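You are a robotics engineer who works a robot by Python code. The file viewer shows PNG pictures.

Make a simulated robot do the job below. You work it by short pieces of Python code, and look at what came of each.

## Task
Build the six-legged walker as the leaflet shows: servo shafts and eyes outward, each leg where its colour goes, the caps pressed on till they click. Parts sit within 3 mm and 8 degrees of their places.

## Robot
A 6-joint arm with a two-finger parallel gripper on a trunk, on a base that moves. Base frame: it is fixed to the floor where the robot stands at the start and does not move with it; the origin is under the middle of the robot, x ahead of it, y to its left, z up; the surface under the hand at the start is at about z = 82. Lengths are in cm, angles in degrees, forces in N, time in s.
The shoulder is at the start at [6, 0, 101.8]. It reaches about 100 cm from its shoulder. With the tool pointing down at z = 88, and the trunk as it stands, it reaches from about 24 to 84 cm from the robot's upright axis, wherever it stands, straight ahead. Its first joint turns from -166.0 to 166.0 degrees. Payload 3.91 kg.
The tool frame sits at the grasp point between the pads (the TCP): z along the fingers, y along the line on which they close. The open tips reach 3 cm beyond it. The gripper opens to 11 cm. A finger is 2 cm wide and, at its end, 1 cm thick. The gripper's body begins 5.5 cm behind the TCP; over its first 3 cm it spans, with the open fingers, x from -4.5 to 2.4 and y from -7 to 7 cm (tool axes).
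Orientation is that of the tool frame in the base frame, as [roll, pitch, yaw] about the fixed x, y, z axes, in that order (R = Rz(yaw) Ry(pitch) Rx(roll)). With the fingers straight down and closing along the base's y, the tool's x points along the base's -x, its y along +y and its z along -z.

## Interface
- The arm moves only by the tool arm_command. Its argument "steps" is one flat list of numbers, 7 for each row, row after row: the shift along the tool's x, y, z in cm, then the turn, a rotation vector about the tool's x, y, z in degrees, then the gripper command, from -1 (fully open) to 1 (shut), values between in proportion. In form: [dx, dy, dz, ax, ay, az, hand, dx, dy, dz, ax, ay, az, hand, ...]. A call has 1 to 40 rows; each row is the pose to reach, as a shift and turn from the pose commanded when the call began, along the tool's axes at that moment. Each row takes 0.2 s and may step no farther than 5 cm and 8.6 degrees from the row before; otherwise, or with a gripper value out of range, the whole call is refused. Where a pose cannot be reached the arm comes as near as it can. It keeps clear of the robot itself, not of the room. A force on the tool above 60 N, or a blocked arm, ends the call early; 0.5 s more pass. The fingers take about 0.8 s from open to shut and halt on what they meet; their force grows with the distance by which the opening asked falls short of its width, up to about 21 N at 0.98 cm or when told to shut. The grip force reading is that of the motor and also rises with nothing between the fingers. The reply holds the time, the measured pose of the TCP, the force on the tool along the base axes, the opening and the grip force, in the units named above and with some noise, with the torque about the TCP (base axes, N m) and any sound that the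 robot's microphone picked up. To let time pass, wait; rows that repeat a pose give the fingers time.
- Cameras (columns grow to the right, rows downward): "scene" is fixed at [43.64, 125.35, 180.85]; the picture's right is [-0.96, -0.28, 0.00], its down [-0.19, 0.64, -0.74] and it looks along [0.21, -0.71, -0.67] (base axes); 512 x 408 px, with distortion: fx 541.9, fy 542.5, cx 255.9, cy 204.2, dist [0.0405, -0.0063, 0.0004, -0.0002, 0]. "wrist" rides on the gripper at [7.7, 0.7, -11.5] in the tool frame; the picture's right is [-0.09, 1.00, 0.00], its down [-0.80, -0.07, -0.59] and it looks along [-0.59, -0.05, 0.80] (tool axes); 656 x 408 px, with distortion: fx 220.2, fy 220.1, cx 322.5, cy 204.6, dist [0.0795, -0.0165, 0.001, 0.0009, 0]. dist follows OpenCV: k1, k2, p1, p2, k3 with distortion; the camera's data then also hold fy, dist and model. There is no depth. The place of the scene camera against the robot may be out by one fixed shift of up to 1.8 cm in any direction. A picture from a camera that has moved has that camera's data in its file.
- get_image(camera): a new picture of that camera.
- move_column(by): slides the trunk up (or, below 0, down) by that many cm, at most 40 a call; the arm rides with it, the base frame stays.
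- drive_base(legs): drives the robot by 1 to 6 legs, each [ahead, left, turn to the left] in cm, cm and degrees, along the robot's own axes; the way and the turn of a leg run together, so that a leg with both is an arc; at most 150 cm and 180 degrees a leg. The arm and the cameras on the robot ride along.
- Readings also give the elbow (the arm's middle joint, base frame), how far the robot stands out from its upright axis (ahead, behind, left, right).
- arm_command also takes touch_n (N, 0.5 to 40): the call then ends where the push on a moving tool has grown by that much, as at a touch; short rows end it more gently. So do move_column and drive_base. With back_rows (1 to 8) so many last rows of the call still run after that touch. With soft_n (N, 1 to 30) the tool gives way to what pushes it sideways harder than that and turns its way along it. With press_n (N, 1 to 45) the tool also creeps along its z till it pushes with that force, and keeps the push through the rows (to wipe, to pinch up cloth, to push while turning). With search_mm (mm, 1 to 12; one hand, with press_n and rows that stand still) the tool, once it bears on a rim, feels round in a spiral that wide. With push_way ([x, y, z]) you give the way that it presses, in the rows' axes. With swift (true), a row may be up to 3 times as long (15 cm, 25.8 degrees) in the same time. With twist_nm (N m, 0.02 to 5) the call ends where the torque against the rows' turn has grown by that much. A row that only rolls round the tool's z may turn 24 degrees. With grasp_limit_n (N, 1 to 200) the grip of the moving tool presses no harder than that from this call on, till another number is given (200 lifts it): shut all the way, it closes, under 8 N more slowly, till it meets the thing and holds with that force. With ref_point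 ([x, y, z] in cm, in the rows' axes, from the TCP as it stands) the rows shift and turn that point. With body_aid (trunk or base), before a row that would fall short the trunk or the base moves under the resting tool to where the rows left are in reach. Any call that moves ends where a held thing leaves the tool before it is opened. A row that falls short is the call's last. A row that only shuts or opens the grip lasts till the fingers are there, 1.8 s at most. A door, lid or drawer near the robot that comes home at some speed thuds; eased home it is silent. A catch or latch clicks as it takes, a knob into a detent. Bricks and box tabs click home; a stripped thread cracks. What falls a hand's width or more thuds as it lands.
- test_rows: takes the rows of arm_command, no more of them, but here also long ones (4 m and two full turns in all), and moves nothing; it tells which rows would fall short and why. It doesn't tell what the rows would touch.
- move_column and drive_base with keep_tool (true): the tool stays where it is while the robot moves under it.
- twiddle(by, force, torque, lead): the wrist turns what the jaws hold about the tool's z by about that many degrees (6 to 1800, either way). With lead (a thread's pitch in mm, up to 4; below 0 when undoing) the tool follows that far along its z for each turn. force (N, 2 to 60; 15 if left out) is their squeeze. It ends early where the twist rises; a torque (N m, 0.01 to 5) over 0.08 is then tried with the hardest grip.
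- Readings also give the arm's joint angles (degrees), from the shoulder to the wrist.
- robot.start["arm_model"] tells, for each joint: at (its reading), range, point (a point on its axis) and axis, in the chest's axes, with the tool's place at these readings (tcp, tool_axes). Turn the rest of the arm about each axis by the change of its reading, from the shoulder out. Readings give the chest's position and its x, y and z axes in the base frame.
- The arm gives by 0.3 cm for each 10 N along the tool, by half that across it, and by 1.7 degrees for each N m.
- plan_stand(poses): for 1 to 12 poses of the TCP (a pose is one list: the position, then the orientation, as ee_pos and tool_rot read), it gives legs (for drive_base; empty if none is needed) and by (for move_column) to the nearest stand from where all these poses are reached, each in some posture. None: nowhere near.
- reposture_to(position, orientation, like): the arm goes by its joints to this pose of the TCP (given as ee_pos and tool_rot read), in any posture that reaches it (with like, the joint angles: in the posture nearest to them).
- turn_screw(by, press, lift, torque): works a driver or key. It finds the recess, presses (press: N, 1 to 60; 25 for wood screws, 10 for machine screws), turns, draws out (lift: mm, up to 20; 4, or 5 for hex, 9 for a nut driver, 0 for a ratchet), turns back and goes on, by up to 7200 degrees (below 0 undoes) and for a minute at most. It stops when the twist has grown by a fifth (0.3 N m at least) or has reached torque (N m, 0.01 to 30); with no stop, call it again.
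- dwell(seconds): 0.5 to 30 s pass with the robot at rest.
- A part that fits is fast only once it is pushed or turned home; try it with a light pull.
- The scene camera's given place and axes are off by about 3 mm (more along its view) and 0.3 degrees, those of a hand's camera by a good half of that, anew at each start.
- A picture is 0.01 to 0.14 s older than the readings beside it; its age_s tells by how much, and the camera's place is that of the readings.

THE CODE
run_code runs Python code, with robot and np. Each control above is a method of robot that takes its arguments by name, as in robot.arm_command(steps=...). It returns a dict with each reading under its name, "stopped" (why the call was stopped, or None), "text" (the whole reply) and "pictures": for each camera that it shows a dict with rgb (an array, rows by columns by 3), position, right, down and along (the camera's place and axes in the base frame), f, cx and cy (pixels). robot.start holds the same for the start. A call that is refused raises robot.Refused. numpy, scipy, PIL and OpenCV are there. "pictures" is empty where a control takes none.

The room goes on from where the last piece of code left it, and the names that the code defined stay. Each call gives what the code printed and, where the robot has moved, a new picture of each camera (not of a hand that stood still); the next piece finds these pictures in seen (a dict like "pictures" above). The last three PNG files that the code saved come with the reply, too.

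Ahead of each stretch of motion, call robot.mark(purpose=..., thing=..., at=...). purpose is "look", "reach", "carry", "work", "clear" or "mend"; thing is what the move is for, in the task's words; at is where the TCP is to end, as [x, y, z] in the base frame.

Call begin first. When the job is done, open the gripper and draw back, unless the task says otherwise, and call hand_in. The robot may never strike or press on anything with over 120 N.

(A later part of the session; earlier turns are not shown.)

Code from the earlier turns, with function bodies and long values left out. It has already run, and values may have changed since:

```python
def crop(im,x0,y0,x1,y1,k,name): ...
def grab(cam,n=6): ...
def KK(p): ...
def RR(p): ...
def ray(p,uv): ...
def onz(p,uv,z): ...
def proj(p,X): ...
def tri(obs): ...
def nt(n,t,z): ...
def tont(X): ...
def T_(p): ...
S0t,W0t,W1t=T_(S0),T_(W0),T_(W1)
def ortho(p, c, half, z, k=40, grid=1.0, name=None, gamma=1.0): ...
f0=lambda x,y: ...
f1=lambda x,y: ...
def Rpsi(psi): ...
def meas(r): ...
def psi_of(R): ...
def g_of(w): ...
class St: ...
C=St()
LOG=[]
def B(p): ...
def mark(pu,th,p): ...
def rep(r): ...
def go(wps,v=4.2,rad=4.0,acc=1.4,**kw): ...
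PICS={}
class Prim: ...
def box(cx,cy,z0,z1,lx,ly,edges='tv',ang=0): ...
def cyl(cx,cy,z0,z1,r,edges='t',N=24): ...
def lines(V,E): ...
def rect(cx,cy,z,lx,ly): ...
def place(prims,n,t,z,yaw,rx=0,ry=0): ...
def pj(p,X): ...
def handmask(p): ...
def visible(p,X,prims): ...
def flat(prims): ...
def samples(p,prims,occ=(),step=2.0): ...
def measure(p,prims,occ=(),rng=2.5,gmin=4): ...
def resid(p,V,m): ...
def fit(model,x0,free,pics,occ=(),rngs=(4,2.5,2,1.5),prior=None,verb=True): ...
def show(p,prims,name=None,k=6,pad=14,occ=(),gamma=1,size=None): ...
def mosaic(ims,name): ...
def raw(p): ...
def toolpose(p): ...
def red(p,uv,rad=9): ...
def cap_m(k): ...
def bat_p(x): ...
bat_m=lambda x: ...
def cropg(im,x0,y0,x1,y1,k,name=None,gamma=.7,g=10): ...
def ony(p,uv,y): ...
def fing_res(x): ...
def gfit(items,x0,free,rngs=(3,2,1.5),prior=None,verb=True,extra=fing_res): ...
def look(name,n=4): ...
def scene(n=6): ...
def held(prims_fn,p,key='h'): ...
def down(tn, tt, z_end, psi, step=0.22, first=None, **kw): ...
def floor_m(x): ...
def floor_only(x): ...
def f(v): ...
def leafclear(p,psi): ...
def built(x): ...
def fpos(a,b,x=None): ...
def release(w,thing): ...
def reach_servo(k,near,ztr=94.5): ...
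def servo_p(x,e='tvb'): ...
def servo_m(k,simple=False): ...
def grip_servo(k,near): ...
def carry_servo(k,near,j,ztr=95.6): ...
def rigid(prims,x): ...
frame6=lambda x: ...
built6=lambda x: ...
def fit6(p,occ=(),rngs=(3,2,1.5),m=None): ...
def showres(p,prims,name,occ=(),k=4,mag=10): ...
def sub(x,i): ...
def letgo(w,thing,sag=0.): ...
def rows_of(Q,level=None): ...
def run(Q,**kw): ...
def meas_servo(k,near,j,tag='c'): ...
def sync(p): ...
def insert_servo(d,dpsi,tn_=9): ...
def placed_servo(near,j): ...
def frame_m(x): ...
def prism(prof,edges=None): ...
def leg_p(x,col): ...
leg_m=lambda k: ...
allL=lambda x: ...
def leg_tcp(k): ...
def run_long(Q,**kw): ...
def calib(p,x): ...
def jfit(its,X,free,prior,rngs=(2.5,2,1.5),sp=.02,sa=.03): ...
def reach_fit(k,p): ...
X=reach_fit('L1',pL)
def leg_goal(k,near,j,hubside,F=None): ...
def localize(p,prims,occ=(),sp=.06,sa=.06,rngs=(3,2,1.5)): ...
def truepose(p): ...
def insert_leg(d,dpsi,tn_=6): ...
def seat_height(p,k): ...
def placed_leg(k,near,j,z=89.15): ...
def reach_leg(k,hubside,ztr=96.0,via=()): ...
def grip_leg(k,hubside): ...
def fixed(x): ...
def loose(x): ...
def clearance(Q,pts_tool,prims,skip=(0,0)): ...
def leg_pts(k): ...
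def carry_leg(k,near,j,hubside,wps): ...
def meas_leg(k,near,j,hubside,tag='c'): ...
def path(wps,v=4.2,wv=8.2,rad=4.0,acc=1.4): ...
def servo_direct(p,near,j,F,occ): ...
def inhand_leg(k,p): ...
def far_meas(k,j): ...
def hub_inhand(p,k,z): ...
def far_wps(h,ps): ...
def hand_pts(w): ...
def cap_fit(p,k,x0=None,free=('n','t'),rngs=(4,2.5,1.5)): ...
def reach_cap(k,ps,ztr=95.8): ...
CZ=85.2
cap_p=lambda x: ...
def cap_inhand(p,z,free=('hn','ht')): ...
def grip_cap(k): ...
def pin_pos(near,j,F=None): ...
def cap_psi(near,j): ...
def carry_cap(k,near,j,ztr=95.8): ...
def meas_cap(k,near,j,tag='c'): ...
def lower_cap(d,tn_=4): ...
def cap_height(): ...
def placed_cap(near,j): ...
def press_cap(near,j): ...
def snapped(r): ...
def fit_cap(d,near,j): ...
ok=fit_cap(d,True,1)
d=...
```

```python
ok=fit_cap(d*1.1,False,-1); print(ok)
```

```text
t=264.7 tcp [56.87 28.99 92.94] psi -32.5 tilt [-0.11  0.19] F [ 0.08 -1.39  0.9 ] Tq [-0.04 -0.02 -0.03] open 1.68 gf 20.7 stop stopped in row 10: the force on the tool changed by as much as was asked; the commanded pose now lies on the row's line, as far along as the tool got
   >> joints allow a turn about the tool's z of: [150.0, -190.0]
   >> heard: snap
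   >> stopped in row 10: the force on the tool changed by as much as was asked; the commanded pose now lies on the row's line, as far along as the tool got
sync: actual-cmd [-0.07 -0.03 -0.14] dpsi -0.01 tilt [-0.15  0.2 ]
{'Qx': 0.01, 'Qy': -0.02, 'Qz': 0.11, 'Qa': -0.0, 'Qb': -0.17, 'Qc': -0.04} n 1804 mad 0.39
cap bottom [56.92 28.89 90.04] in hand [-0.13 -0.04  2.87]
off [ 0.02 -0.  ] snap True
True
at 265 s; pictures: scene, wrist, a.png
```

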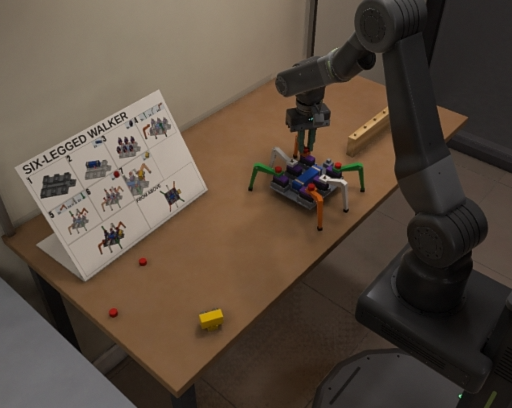

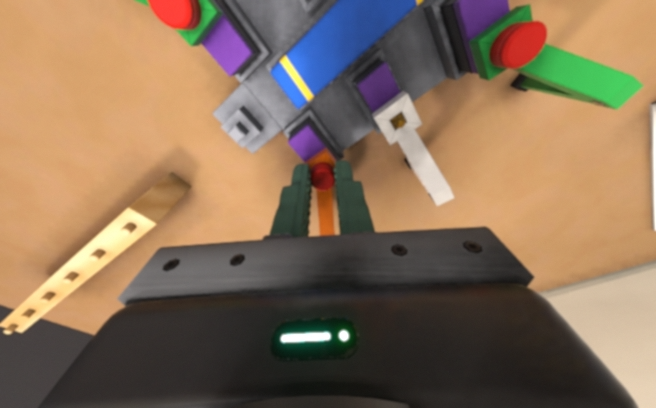

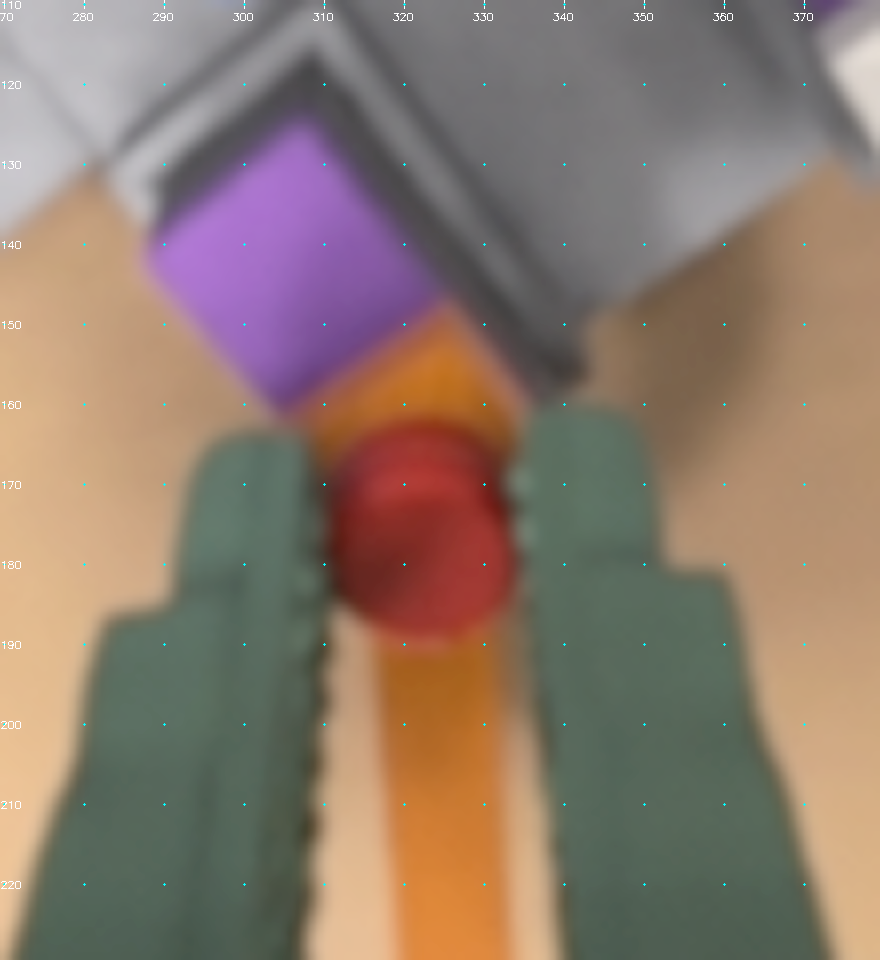

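```python
placed_cap(False,-1); letgo(3.6,'cap'); p=reach_cap('c2',0,ztr=96)
```

```text
t=265.4 tcp [56.74 29.19 92.87] psi -32.5 tilt [-0.28  0.3 ] F [-0.2   0.68 -0.1 ] Tq [-0.02  0.02  0.  ] open 3.56 gf 0.0 stop None
   >> mean force: [-0.18, -0.53, 0.86]
   >> joints allow a turn about the tool's z of: [150.0, -190.0]
18 clearance 0.5 6.1
t=270.2 tcp [65.28 82.51 88.61] psi -0.7 tilt [ 0.3 -0.1] F [-0.06 -0.36  0.5 ] Tq [ 0.03 -0.01 -0.02] open 3.56 gf 0.1 stop None
   >> joints allow a turn about the tool's z of: [130.0, -210.0]
sync: actual-cmd [ 0.33  0.17 -0.06] dpsi -0.47 tilt [ 0.16 -0.17]
{'c2n': 65.022, 'c2t': 82.54} n 37 mad 0.14
moved vs estimate [0.03, 0.04]
at 270 s; pictures: scene, wrist, a.png
```

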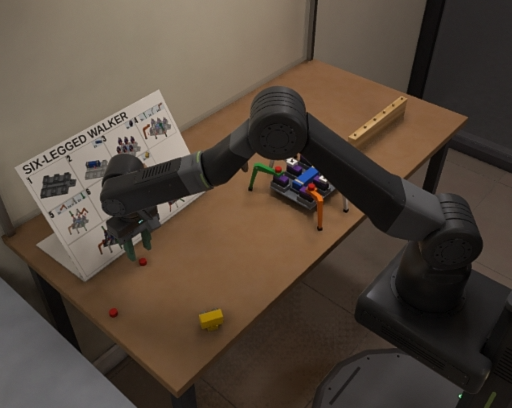

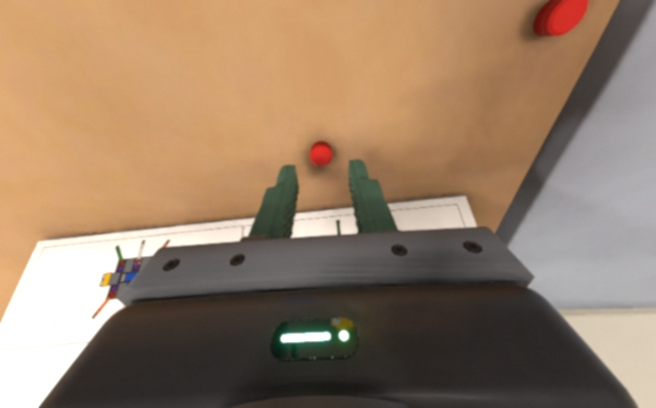

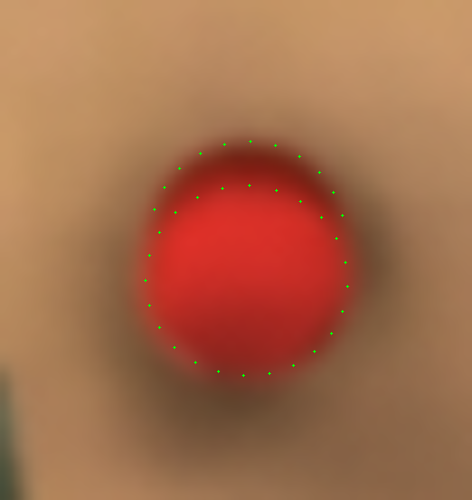

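```python
if grip_cap('c2'): d=carry_cap('c2',False,0,ztr=96)
```

```text
t=272.0 tcp [65.06 82.33 85.25] psi -0.5 tilt [-0.2  0.1] F [ 0.29  0.57 -1.2 ] Tq [-0.02  0.01  0.  ] open 1.71 gf 21.2 stop None
   >> joints allow a turn about the tool's z of: [130.0, -210.0]
sync: actual-cmd [-0.06 -0.17  0.05] dpsi -0.02 tilt [-0.17  0.11]
in hand [-0.06 -0.02  2.79]
18 clearance 1.0 5.2
t=276.6 tcp [57.1  34.87 94.11] psi -0.5 tilt [ 0.1 -0.1] F [ 0.65 -0.69  0.3 ] Tq [-0.   -0.01 -0.03] open 1.71 gf 21.2 stop None
   >> joints allow a turn about the tool's z of: [170.0, -160.0]
sync: actual-cmd [ 0.13 -0.04 -0.02] dpsi 0.00 tilt [ 0.13 -0.01]
in hand now [-0.07 -0.    2.79]
{'n': 51.461, 't': 34.971, 'yaw': -0.602, 'fdz': -0.094} n 1349 mad 0.39
{'n': 51.465, 't': 34.975, 'yaw': -0.596, 'fdz': -0.089, 'frx': -0.167, 'fry': 0.047} n 1890 mad 0.40
correction [-0.15  0.07] [-0.15  0.07]
at 277 s; pictures: scene, wrist, a.png, b.png
```

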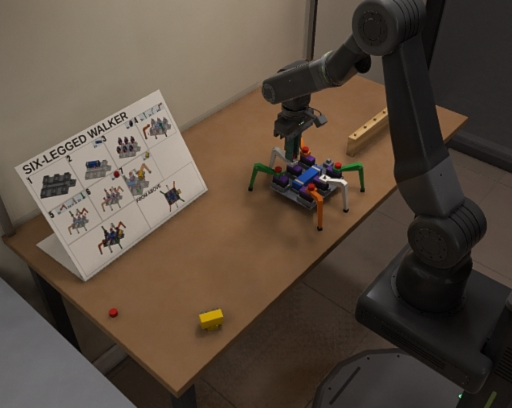

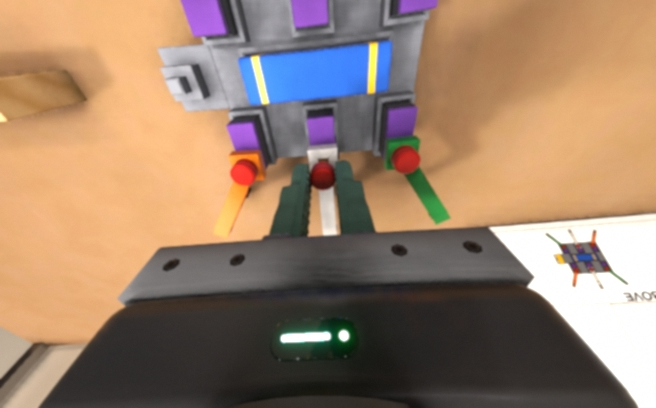

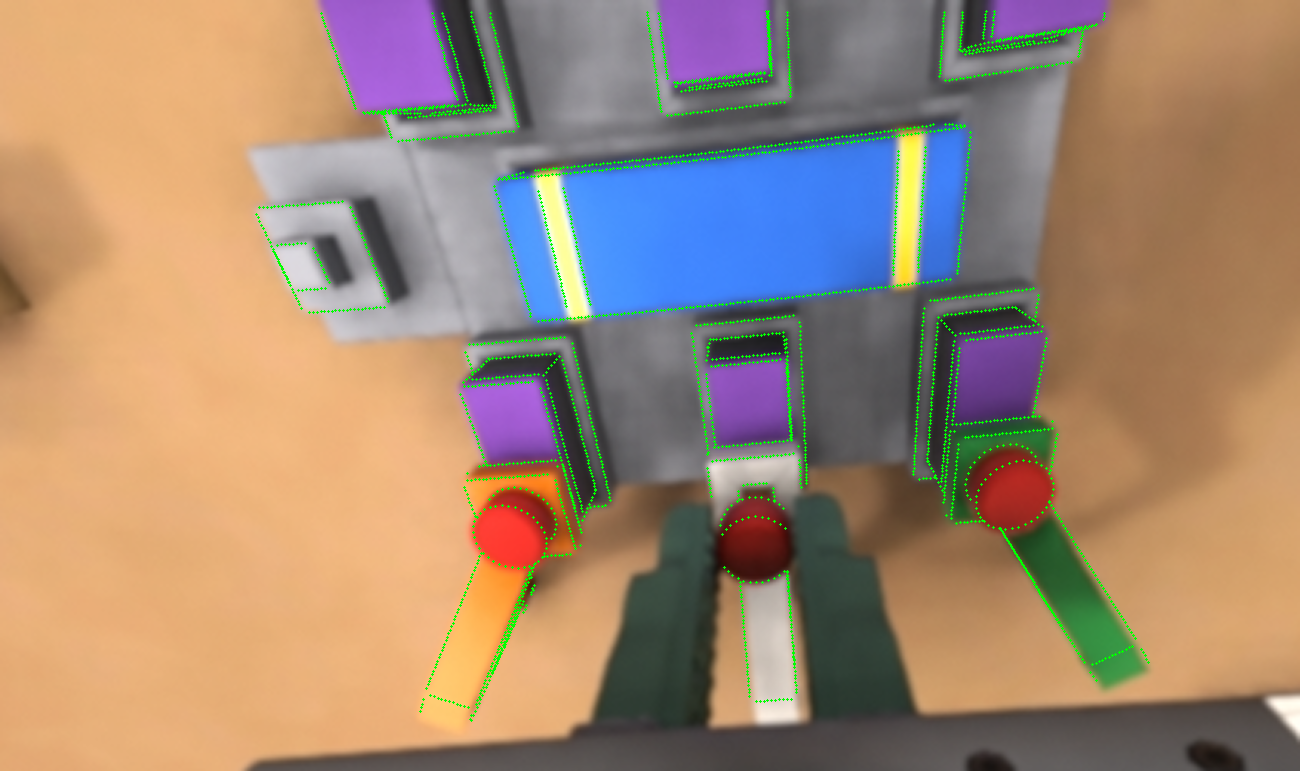

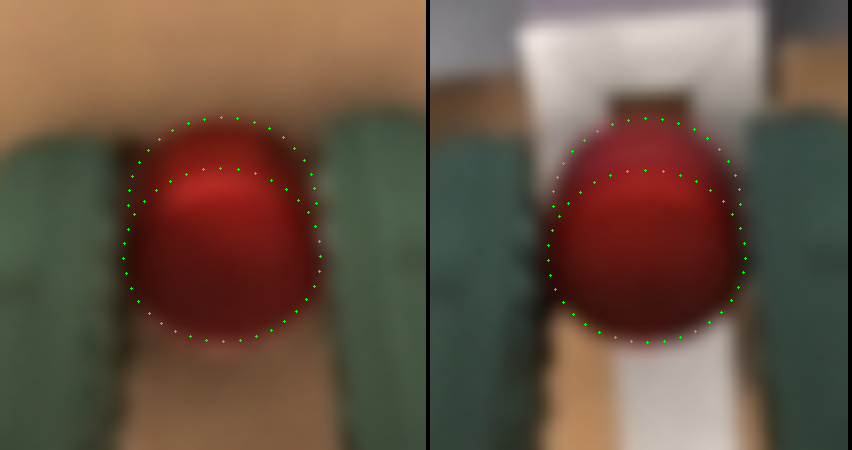

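```python
ok=fit_cap(d*1.1,False,0); print(ok)
if ok:
    placed_cap(False,0); letgo(3.6,'cap'); p=reach_cap('c1',0,ztr=96)
```

```text
t=279.2 tcp [56.98 34.96 92.92] psi -0.5 tilt [-0.1 -0.1] F [-1.2  -0.99  0.6 ] Tq [-0.08  0.04  0.03] open 1.71 gf 21.1 stop stopped in row 10: the force on the tool changed by as much as was asked; the commanded pose now lies on the row's line, as far along as the tool got
   >> joints allow a turn about the tool's z of: [170.0, -160.0]
   >> heard: snap
   >> stopped in row 10: the force on the tool changed by as much as was asked; the commanded pose now lies on the row's line, as far along as the tool got
sync: actual-cmd [ 0.02  0.04 -0.12] dpsi -0.01 tilt [-0.02 -0.21]
{'Qx': -0.07, 'Qy': -0.06, 'Qz': 0.05, 'Qa': 0.0, 'Qb': -0.08, 'Qc': 0.03} n 1898 mad 0.38
cap bottom [57.02 34.96 90.06] in hand [-0.09  0.01  2.79]
off [0.02 0.05] snap True
True
t=280.1 tcp [57.02 35.07 92.9 ] psi -0.5 tilt [-0.1 -0.1] F [-0.37 -0.39 -0.6 ] Tq [-0.   -0.02 -0.01] open 3.66 gf 0.0 stop None
   >> mean force: [-1.04, -0.02, 0.66]
   >> joints allow a turn about the tool's z of: [170.0, -160.0]
20 clearance 0.6 11.9
t=285.2 tcp [58.23 96.37 88.58] psi -0.1 tilt [0.  0.3] F [ 0.83 -0.61  0.3 ] Tq [0.03 0.   0.03] open 3.66 gf 0.0 stop None
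   >> joints allow a turn about the tool's z of: [120.0, -220.0]
sync: actual-cmd [-0.31  0.1   0.04] dpsi 0.05 tilt [-0.12  0.3 ]
{'c1n': 58.248, 'c1t': 96.42} n 37 mad 0.11
moved vs estimate [-0.07, 0.15]
at 285 s; pictures: scene, wrist, a.png
```

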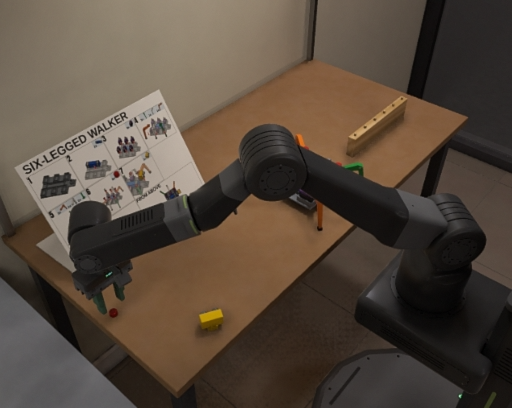

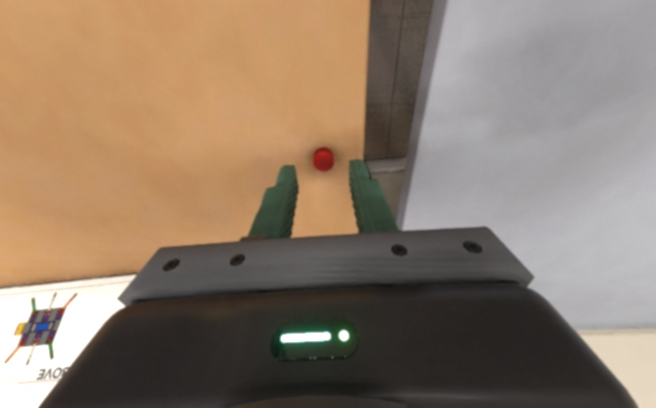

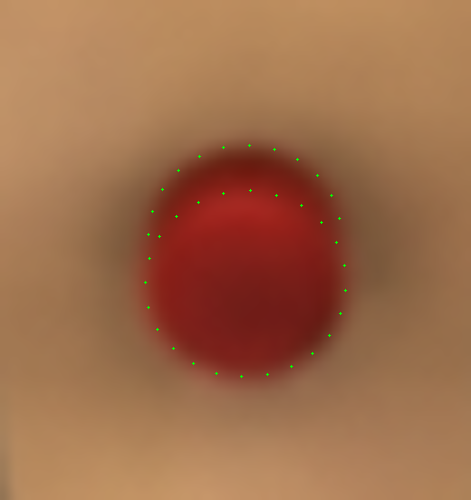

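```python
cc=tri([(PICS['s2h'],(488,66)),(PICS['s3h'],(528,217))]); print(cc)
if cc[0][2]<88 or cc[0][1]>105.5:
    if grip_cap('c1'): d=carry_cap('c1',True,0,ztr=96)
```

```text
(array([ 34.53, 106.16,  78.21]), [array([ 0.2, -0.3]), array([-0.2,  0.1])])
t=287.1 tcp [58.42 96.43 85.33] psi -0.0 tilt [ 0.2 -0.2] F [-0.15  0.81 -0.1 ] Tq [ 0.03  0.   -0.02] open 1.71 gf 20.9 stop None
   >> joints allow a turn about the tool's z of: [120.0, -220.0]
sync: actual-cmd [0.1  0.04 0.06] dpsi -0.02 tilt [ 0.21 -0.24]
in hand [-0.08 -0.03  2.84]
21 clearance 1.0 11.3
t=292.3 tcp [46.15 34.71 93.95] psi -0.5 tilt [-0.1 -0.1] F [ 0.61 -0.38  0.5 ] Tq [ 0.02 -0.02  0.  ] open 1.7 gf 21.0 stop None
   >> joints allow a turn about the tool's z of: [180.0, -160.0]
sync: actual-cmd [ 0.24 -0.2  -0.15] dpsi 0.07 tilt [-0.12 -0.12]
in hand now [-0.07 -0.01  2.84]
{'n': 51.499, 't': 34.857, 'yaw': -0.436, 'fdz': -0.114} n 483 mad 0.29
{'n': 51.474, 't': 34.873, 'yaw': -0.426, 'fdz': -0.059, 'frx': 0.179, 'fry': 0.018} n 1266 mad 0.34
correction [-0.19  0.12] [-0.21  0.13]
at 292 s; pictures: scene, wrist, a.png, b.png
```

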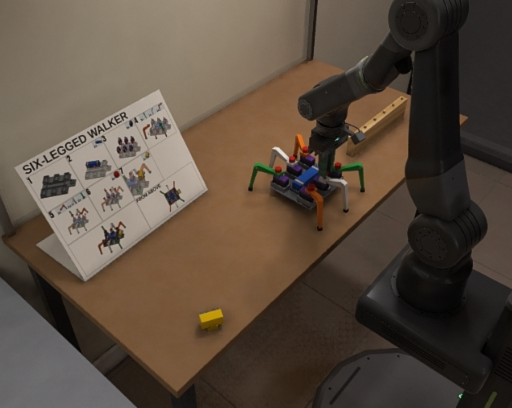

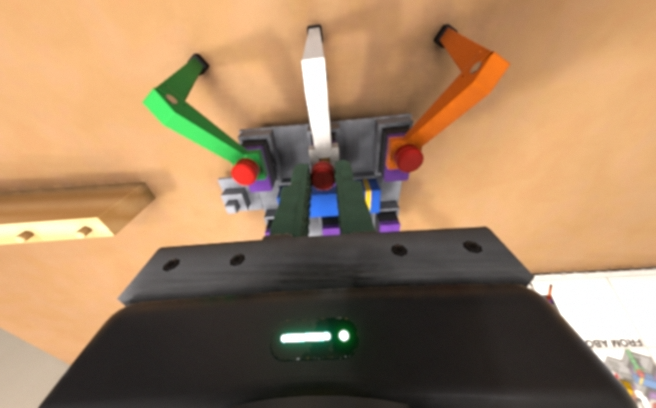

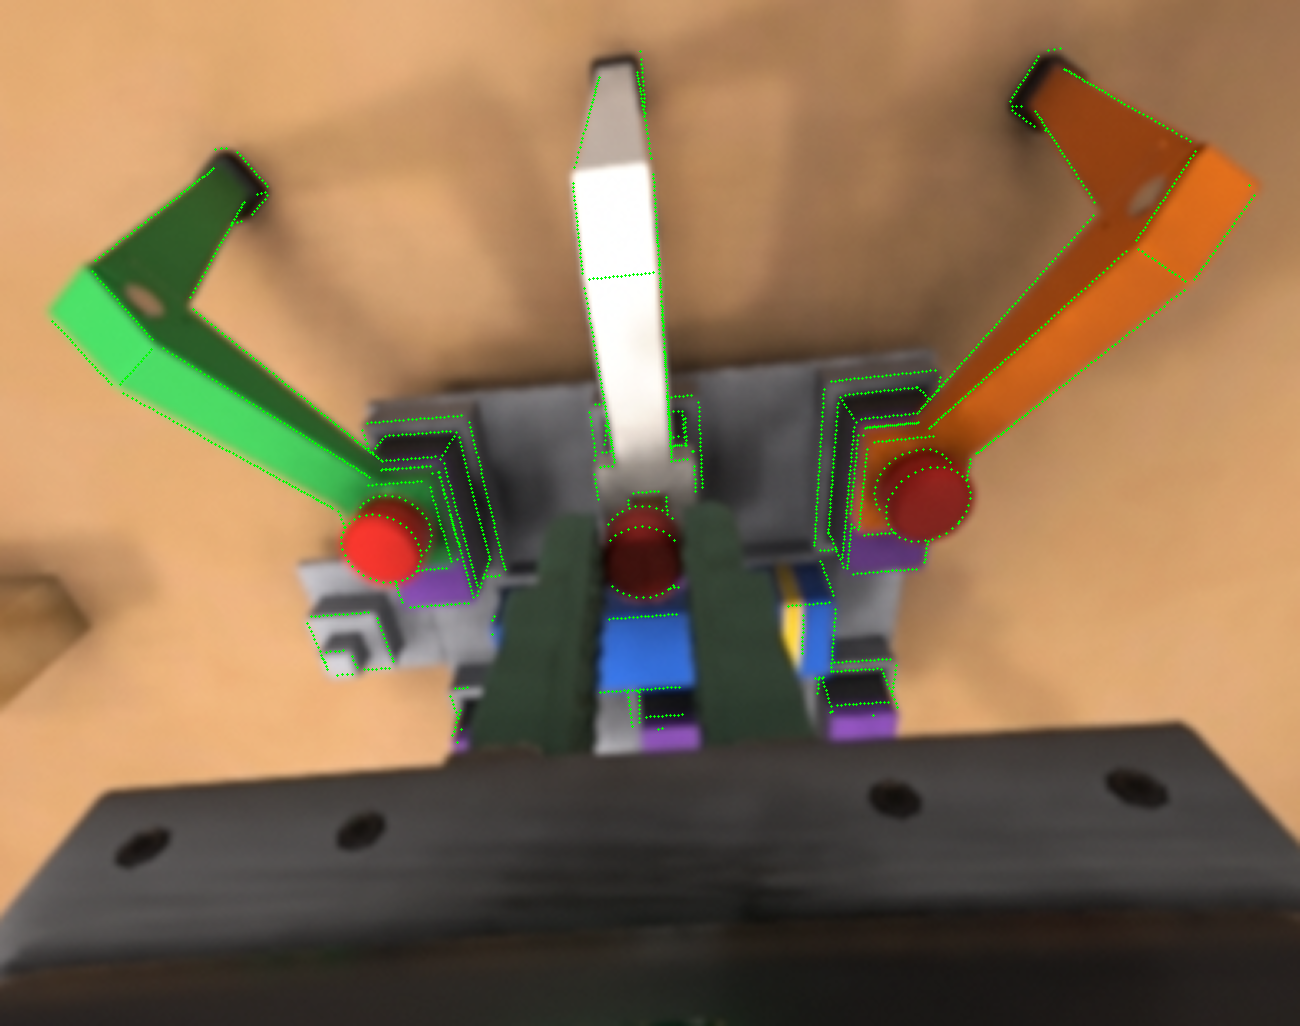

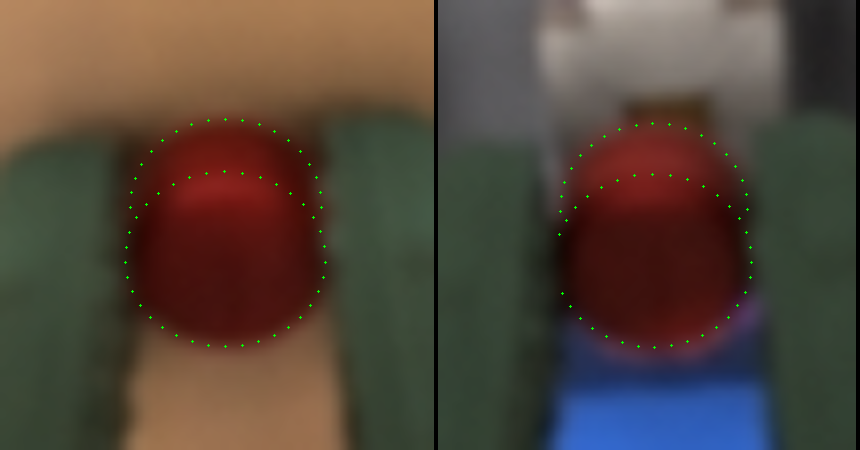

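```python
ok=fit_cap(d*1.1,True,0); print(ok)
for q in(PICS['s2h'],PICS['s2g'],PICS['s3g'],PICS['s3h']): calib(q,X)
mosaic([cropg(PICS['s2h']['rgb'],155,45,275,155,6,gamma=1),cropg(PICS['s2g']['rgb'],110,50,270,190,4,gamma=1)],'b.png')
mosaic([cropg(S0t['rgb'],190,298,235,340,14,g=5),cropg(PICS['s3g']['rgb'],360,150,470,250,6,gamma=1)],'c.png')
```

```text
t=294.7 tcp [46.03 34.99 93.07] psi -0.5 tilt [-0.1 -0.1] F [-1.38  0.14  1.5 ] Tq [-0.01  0.05  0.01] open 1.7 gf 21.2 stop stopped in row 9: the force on the tool changed by as much as was asked; the commanded pose now lies on the row's line, as far along as the tool got
   >> joints allow a turn about the tool's z of: [180.0, -160.0]
   >> heard: snap
   >> stopped in row 9: the force on the tool changed by as much as was asked; the commanded pose now lies on the row's line, as far along as the tool got
sync: actual-cmd [-0.16  0.03 -0.26] dpsi 0.12 tilt [-0.11 -0.1 ]
{'Qx': 0.07, 'Qy': 0.02, 'Qz': 0.11, 'Qa': 0.02, 'Qb': 0.16, 'Qc': -0.06} n 1275 mad 0.36
cap bottom [46.02 34.98 90.08] in hand [-0.08 -0.01  2.84]
off [0.02 0.03] snap True
True
at 295 s; pictures: scene, wrist, a.png, b.png, c.png
```

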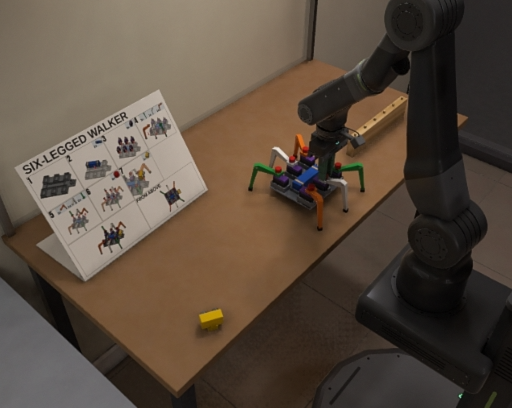

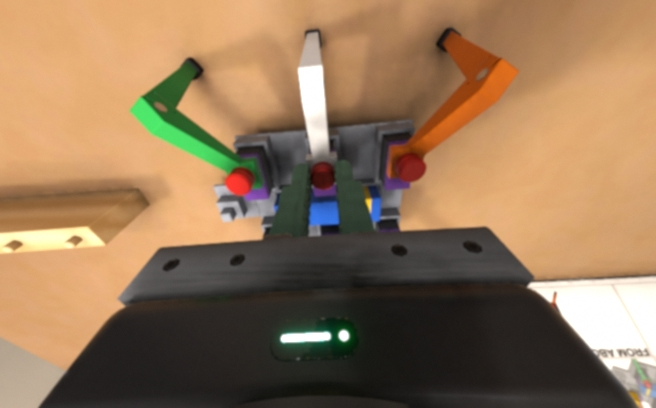

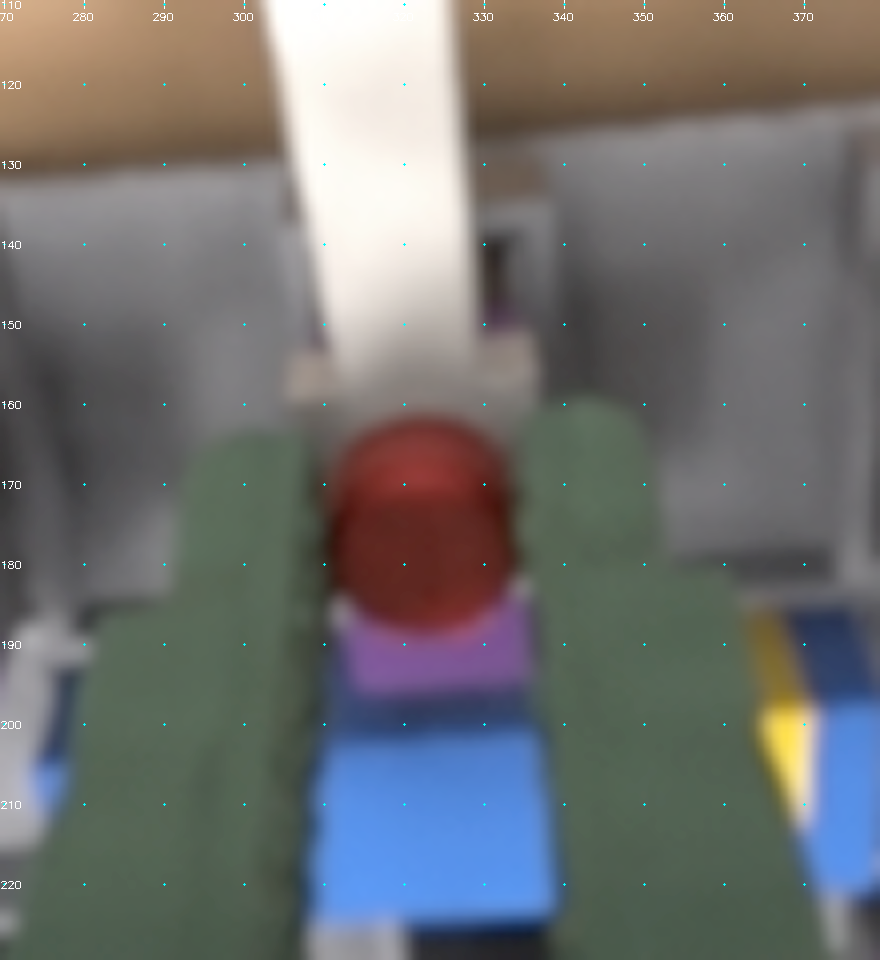

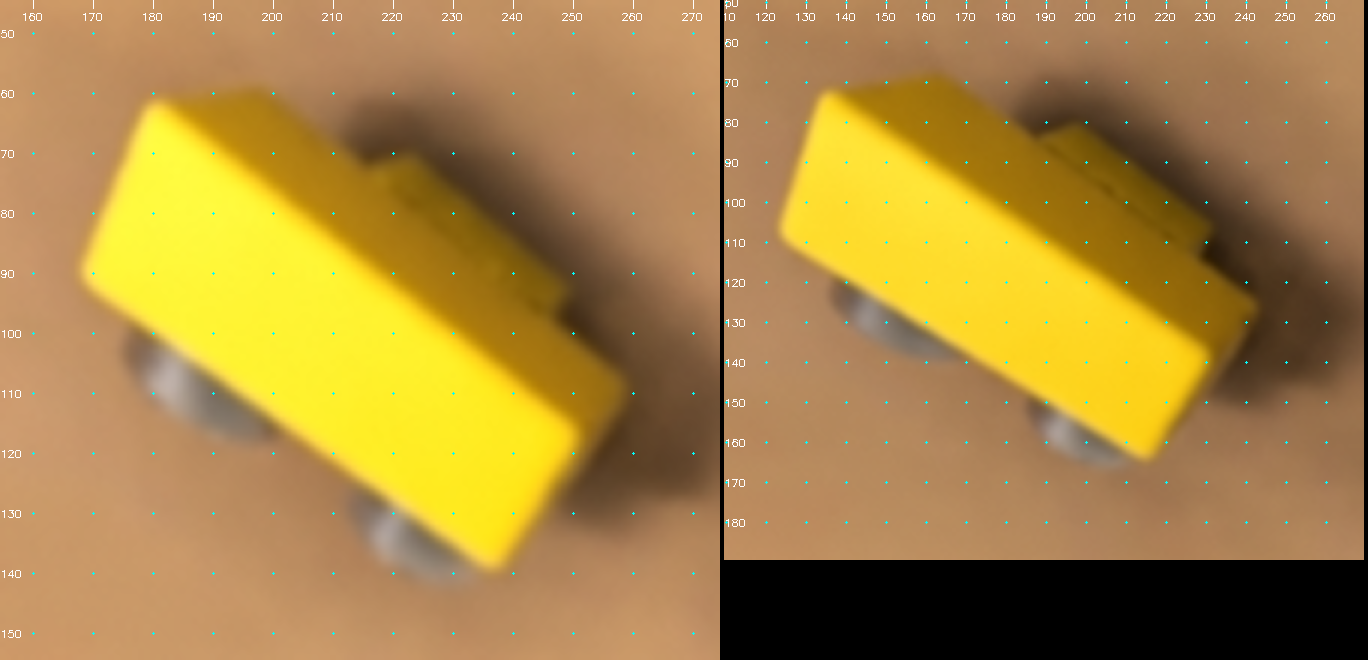

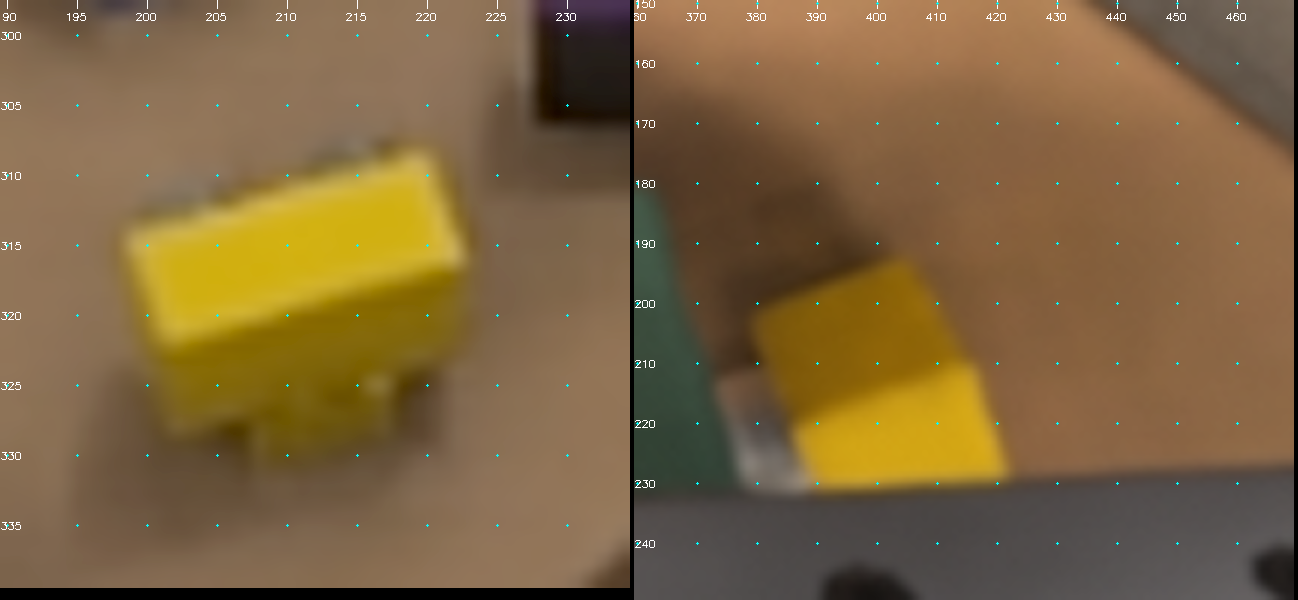

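```python
placed_cap(True,0)
a1,a2=PICS['s2h'],PICS['s2g']
for u,v,w in[((180,61),(135,72),(222.7,316.5)),((168,90),(123,107),(220.3,308)),((237,140),(215,165),(198.3,314)),((251.5,116.5),(231,137),(201.3,322.5))]: print(tri([(a1,u),(a2,v),(S0t,w)]))
T4=np.array([tri([(a1,u),(S0t,w)])[0] for u,w in[((180,61),(222.7,316.5)),((168,90),(220.3,308)),((237,140),(198.3,314)),((251.5,116.5),(201.3,322.5))]]); c=T4.mean(0); e=T4[1]+T4[2]-T4[0]-T4[3]
X.update(Hn=c[0],Ht=c[1],Ha=np.degrees(np.arctan2(e[1],e[0])),HL=4.8,HW=2.0,h2=c[2]-X['zt'],h1=1.2,NL=2.2,NW=2.2,Nx=0)
def head_p(x):
    P=[box(0,0,x['h1'],x['h2'],x['HW'],x['HL'],'tvb'),box(x['Nx'],0,0,x['h1'],x['NW'],x['NL'],'vb')]
    return P+[box(x['HW']/2+.3,s*1.25,x['h1']+.35,x['h2']-.35,.6,1.6,'') for s in(-1,1)]
head_m=lambda x:place(head_p(x),x['Hn'],x['Ht'],x['zt'],x['Ha'])
hd=['HL','HW','h1','h2','NL','NW']
Y=jfit([(head_m,[a1,a2,PICS['s3g'],PICS['s3h'],S0t])],X,['Hn','Ht','Ha']+hd,{k:.4 for k in hd},rngs=(4,3,2,1.5),sp=.05,sa=.05)
mosaic([show(a1,head_m(Y),size=600),show(a2,head_m(Y),size=600),show(S0t,head_m(Y),size=400,pad=5)],'a.png')
for q in [a1,a2,PICS['s3g'],PICS['s3h'],S0t]: q.pop('id',None); calib(q,X)
X.update({k:Y[k] for k in['Hn','Ht','Ha']+hd})
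```

```text
(array([37.79, 82.95, 85.91]), [array([-2. , -0.1]), array([ 1.4, -0.8]), array([-0.2,  0.1])])
(array([39.61, 81.81, 85.92]), [array([-3. , -0.1]), array([0.3, 0.3]), array([-0.3,  0.7])])
(array([41.5 , 86.4 , 87.04]), [array([-1., -1.]), array([0.8, 0.9]), array([-0.1,  0. ])])
(array([39.94, 87.19, 86.36]), [array([-1.7, -1.2]), array([ 1.5, -0. ]), array([-0.4, -0.1])])
{'Hn': 39.82, 'Ht': 84.59, 'Ha': -30.07, 'HL': 4.72, 'HW': 2.16, 'h1': 1.38, 'h2': 3.67, 'NL': 2.23, 'NW': 2.2}
[[ 0.01 -0.09 -0.01 -0.01  0.02  0.01]
 [-0.03  0.07  0.02 -0.01 -0.01 -0.01]
 [-0.01  0.04  0.03  0.01 -0.01 -0.  ]
 [ 0.03 -0.04 -0.03 -0.01  0.02  0.  ]
 [ 0.01  0.02 -0.    0.02  0.04 -0.01]]
at 295 s; pictures: a.png
```

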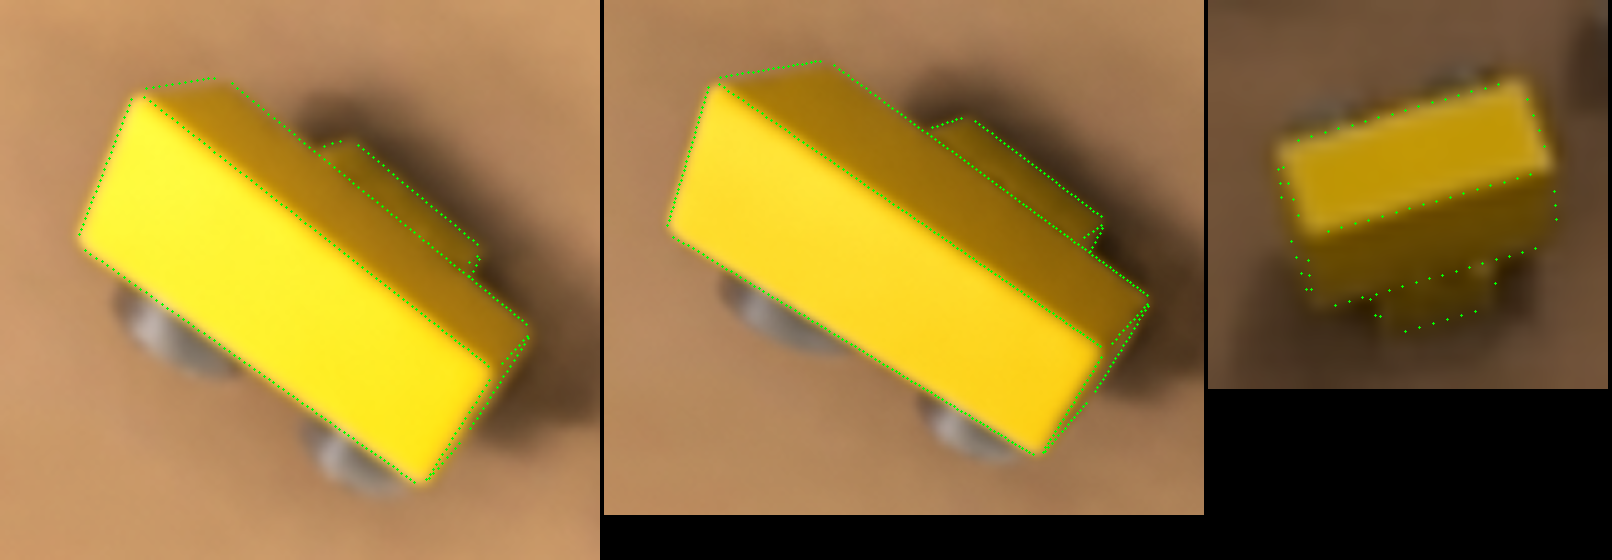

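```python
letgo(3.6,'cap')
h=(X['Hn'],X['Ht'],90.2); mark('reach','head',(h[0],h[1],86.85))
Q=path([(C.p[0],C.p[1],96,C.psi,3.6),(h[0],h[1],96,X['Ha'],6.8),(*h,X['Ha'],6.8)],rad=2.5); print(clearance(Q,hand_pts(4.5),built(X)).round(1))
r=run_long(Q); p=look('Hh'); Y=fit(head_m,X,['Hn','Ht','Ha'],[p],rngs=(5,3,2,1.5)); print([round(Y[k]-X[k],2) for k in('Hn','Ht','Ha')]); X.update(Y); show(p,head_m(X),'a.png',size=700);
```

```text
t=295.2 tcp [46.04 34.93 92.76] psi -0.6 tilt [0.1 0.4] F [-0.56  0.51 -0.1 ] Tq [ 0.02 -0.   -0.01] open 3.56 gf 0.0 stop None
   >> mean force: [-0.82, 0.48, 0.91]
   >> joints allow a turn about the tool's z of: [180.0, -160.0]
[ 1.1  1.1  1.2  1.   1.9  2.3  2.6  2.4  2.1  2.4  1.9  1.8  2.5  3.9  4.2  4.4  6.   7.5  9.1 10.6 12.2 13.3 14.9 16.5 18.1 19.7 21.3 22.9 24.4 25.  25.5
 25.5 25.5 25.5 25.5]
t=299.6 tcp [40.   84.47 90.4 ] psi -30.2 tilt [ 0.22 -0.01] F [ 0.21 -0.45 -0.4 ] Tq [-0.04  0.01 -0.02] open 6.77 gf 0.1 stop None
   >> joints allow a turn about the tool's z of: [80.0, -260.0]
sync: actual-cmd [ 0.   -0.01 -0.  ] dpsi -0.03 tilt [ 0.13 -0.07]
{'Hn': 39.763, 'Ht': 84.609, 'Ha': -30.178} n 129 mad 0.18
[-0.06, 0.02, -0.11]
at 300 s; pictures: scene, wrist, a.png
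```

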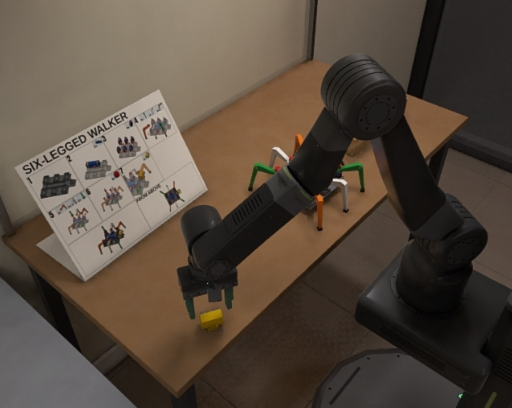

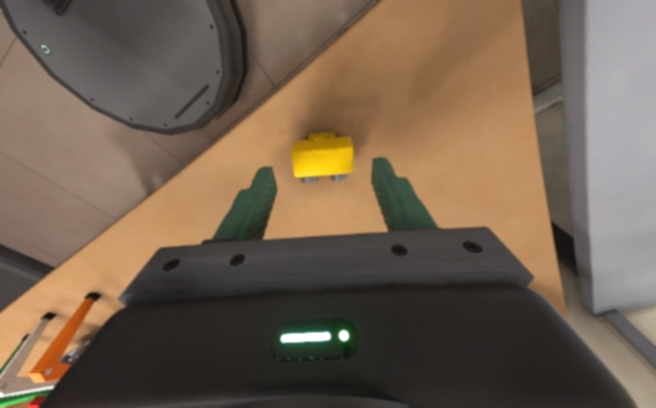

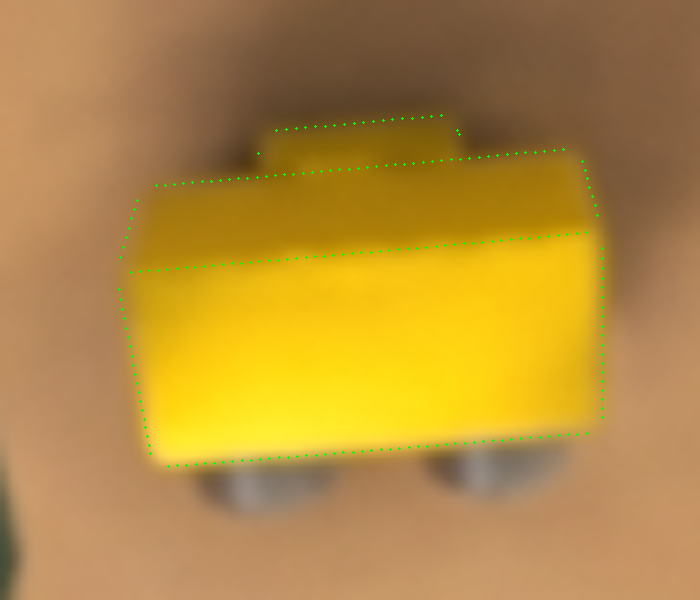

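```python
g=(X['Hn'],X['Ht'],86.85); ps=X['Ha']; mark('reach','head',g)
Q=path([(g[0],g[1],C.p[2]-.8,ps,C.w),(*g,ps,C.w)],v=2.5,rad=1,acc=1.0)
r=run(np.vstack([Q,[*g,ps,0]])); p=look('Hg')
def head_inhand(p,z):
    P,R=toolpose(p); o=P+R@np.array([0,0,z]); m=lambda x:place(head_p(x),x['hn'],x['ht'],x['hz'],x['ha'])
    H=fit(m,{**X,'hn':o[0],'ht':o[1],'hz':o[2],'ha':C.psi},['hn','ht','ha'],[p],rngs=(4,2.5,1.5),prior=dict(ha=1)); return R.T@(np.array([H['hn'],H['ht'],H['hz']])-P),m(H),H
def meas_head(tag):
    p=look(tag); ih,hp,H=head_inhand(p,C.inhand[2]); print('in hand now',ih); P,R=toolpose(p); o=P+R@ih
    F=fit(lambda x:rigid(fixed(x),x),X,['n','t','yaw','fdz'],[p],occ=hp+loose(X),prior=dict(fdz=.05,yaw=.1))
    F2=fit(built6,X,['n','t','yaw','fdz','frx','fry'],[p],occ=hp,prior=dict(fdz=.05,yaw=.1,frx=.05,fry=.05))
    d1=fpos(0,X['hy'],F)-o[:2];d2=fpos(0,X['hy'],F2)-o[:2]; print('correction',d1,d2,'dpsi',F['yaw']-90-H['ha'],'bottom',o[2]-F['fdz'])
    show(p,built6(F2)+hp,'a.png',size=1300); C.inhand=ih; return (d1+d2)/2
if 4.3<r['opening']<4.9:
    z=(toolpose(p)[0][2]+p['meas'][0][2]-.06)/2+.08-X['zt']; C.inhand,hp,H=head_inhand(p,z); print(C.inhand); show(p,hp,'b.png',size=600)
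    q=fpos(0,X['hy']); ps=X['yaw']-90; o=Rpsi(ps)@C.inhand; h=(q[0]-o[0],q[1]-o[1],X['hz2']+.55-o[2]); mark('carry','head',(h[0],h[1],X['hz1']-o[2]))
    Q=path([(C.p[0],C.p[1],91,C.psi,0),(43,68,97.4,C.psi-16,0),(h[0],h[1],97.4,ps,0),(*h,ps,0)],rad=2.0)
    V,E=flat([box(.3,0,-3.7,0,2.8,4.8,'tvb')]); pts=np.vstack([V[E[:,0]]*(1-s)+V[E[:,1]]*s for s in np.linspace(0,1,7)])*[-1,1,1]+C.inhand
    cl=clearance(Q,np.vstack([pts,hand_pts(4.7)]),built(X)); print(len(Q),cl.round(1)); assert cl.min()>.4
    run_long(Q); d=meas_head('Hc')
```

```text
t=302.3 tcp [39.86 84.52 87.03] psi -30.1 tilt [0.13 0.62] F [ 0.39 -0.37 -0.7 ] Tq [0.01 0.03 0.  ] open 4.68 gf 20.9 stop None
   >> joints allow a turn about the tool's z of: [80.0, -260.0]
sync: actual-cmd [ 0.09 -0.07  0.02] dpsi 0.02 tilt [-0.03  0.47]
{'hn': 39.923, 'ht': 84.503, 'ha': -30.371} n 119 mad 0.29
[-0.1  -0.02  4.49]
20 [25.4 25.4 25.4 25.4 25.4 24.6 23.9 22.4 20.9 19.4 17.9 16.4 14.9 13.3 11.8 10.2  8.6  7.   5.5  4.8  4.9  4.9  3.8  3.2  2.1  1.9  1.9  1.9  1.9  1.9  1.9
  1.9  1.9  1.9  1.9  1.8  2.   1.9  1.2  0.9  0.6]
t=307.3 tcp [51.26 25.   92.74] psi -90.6 tilt [ 0.1 -0. ] F [-0.12  0.27 -0.5 ] Tq [ 0.    0.01 -0.03] open 4.68 gf 20.6 stop None
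   >> joints allow a turn about the tool's z of: [100.0, -240.0]
sync: actual-cmd [-0.04  0.05  0.16] dpsi 0.07 tilt [0.   0.02]
{'hn': 51.353, 'ht': 24.921, 'ha': -90.059} n 135 mad 0.32
in hand now [-0.1  -0.01  4.49]
{'n': 51.529, 't': 34.962, 'yaw': -0.546, 'fdz': -0.008} n 730 mad 0.48
{'n': 51.506, 't': 34.953, 'yaw': -0.485, 'fdz': -0.025, 'frx': 0.02, 'fry': -0.018} n 1463 mad 0.53
correction [ 0.08 -0.01] [ 0.07 -0.02] dpsi -0.4872601892536892 bottom 88.29317704247599
at 307 s; pictures: scene, wrist, b.png, a.png
```

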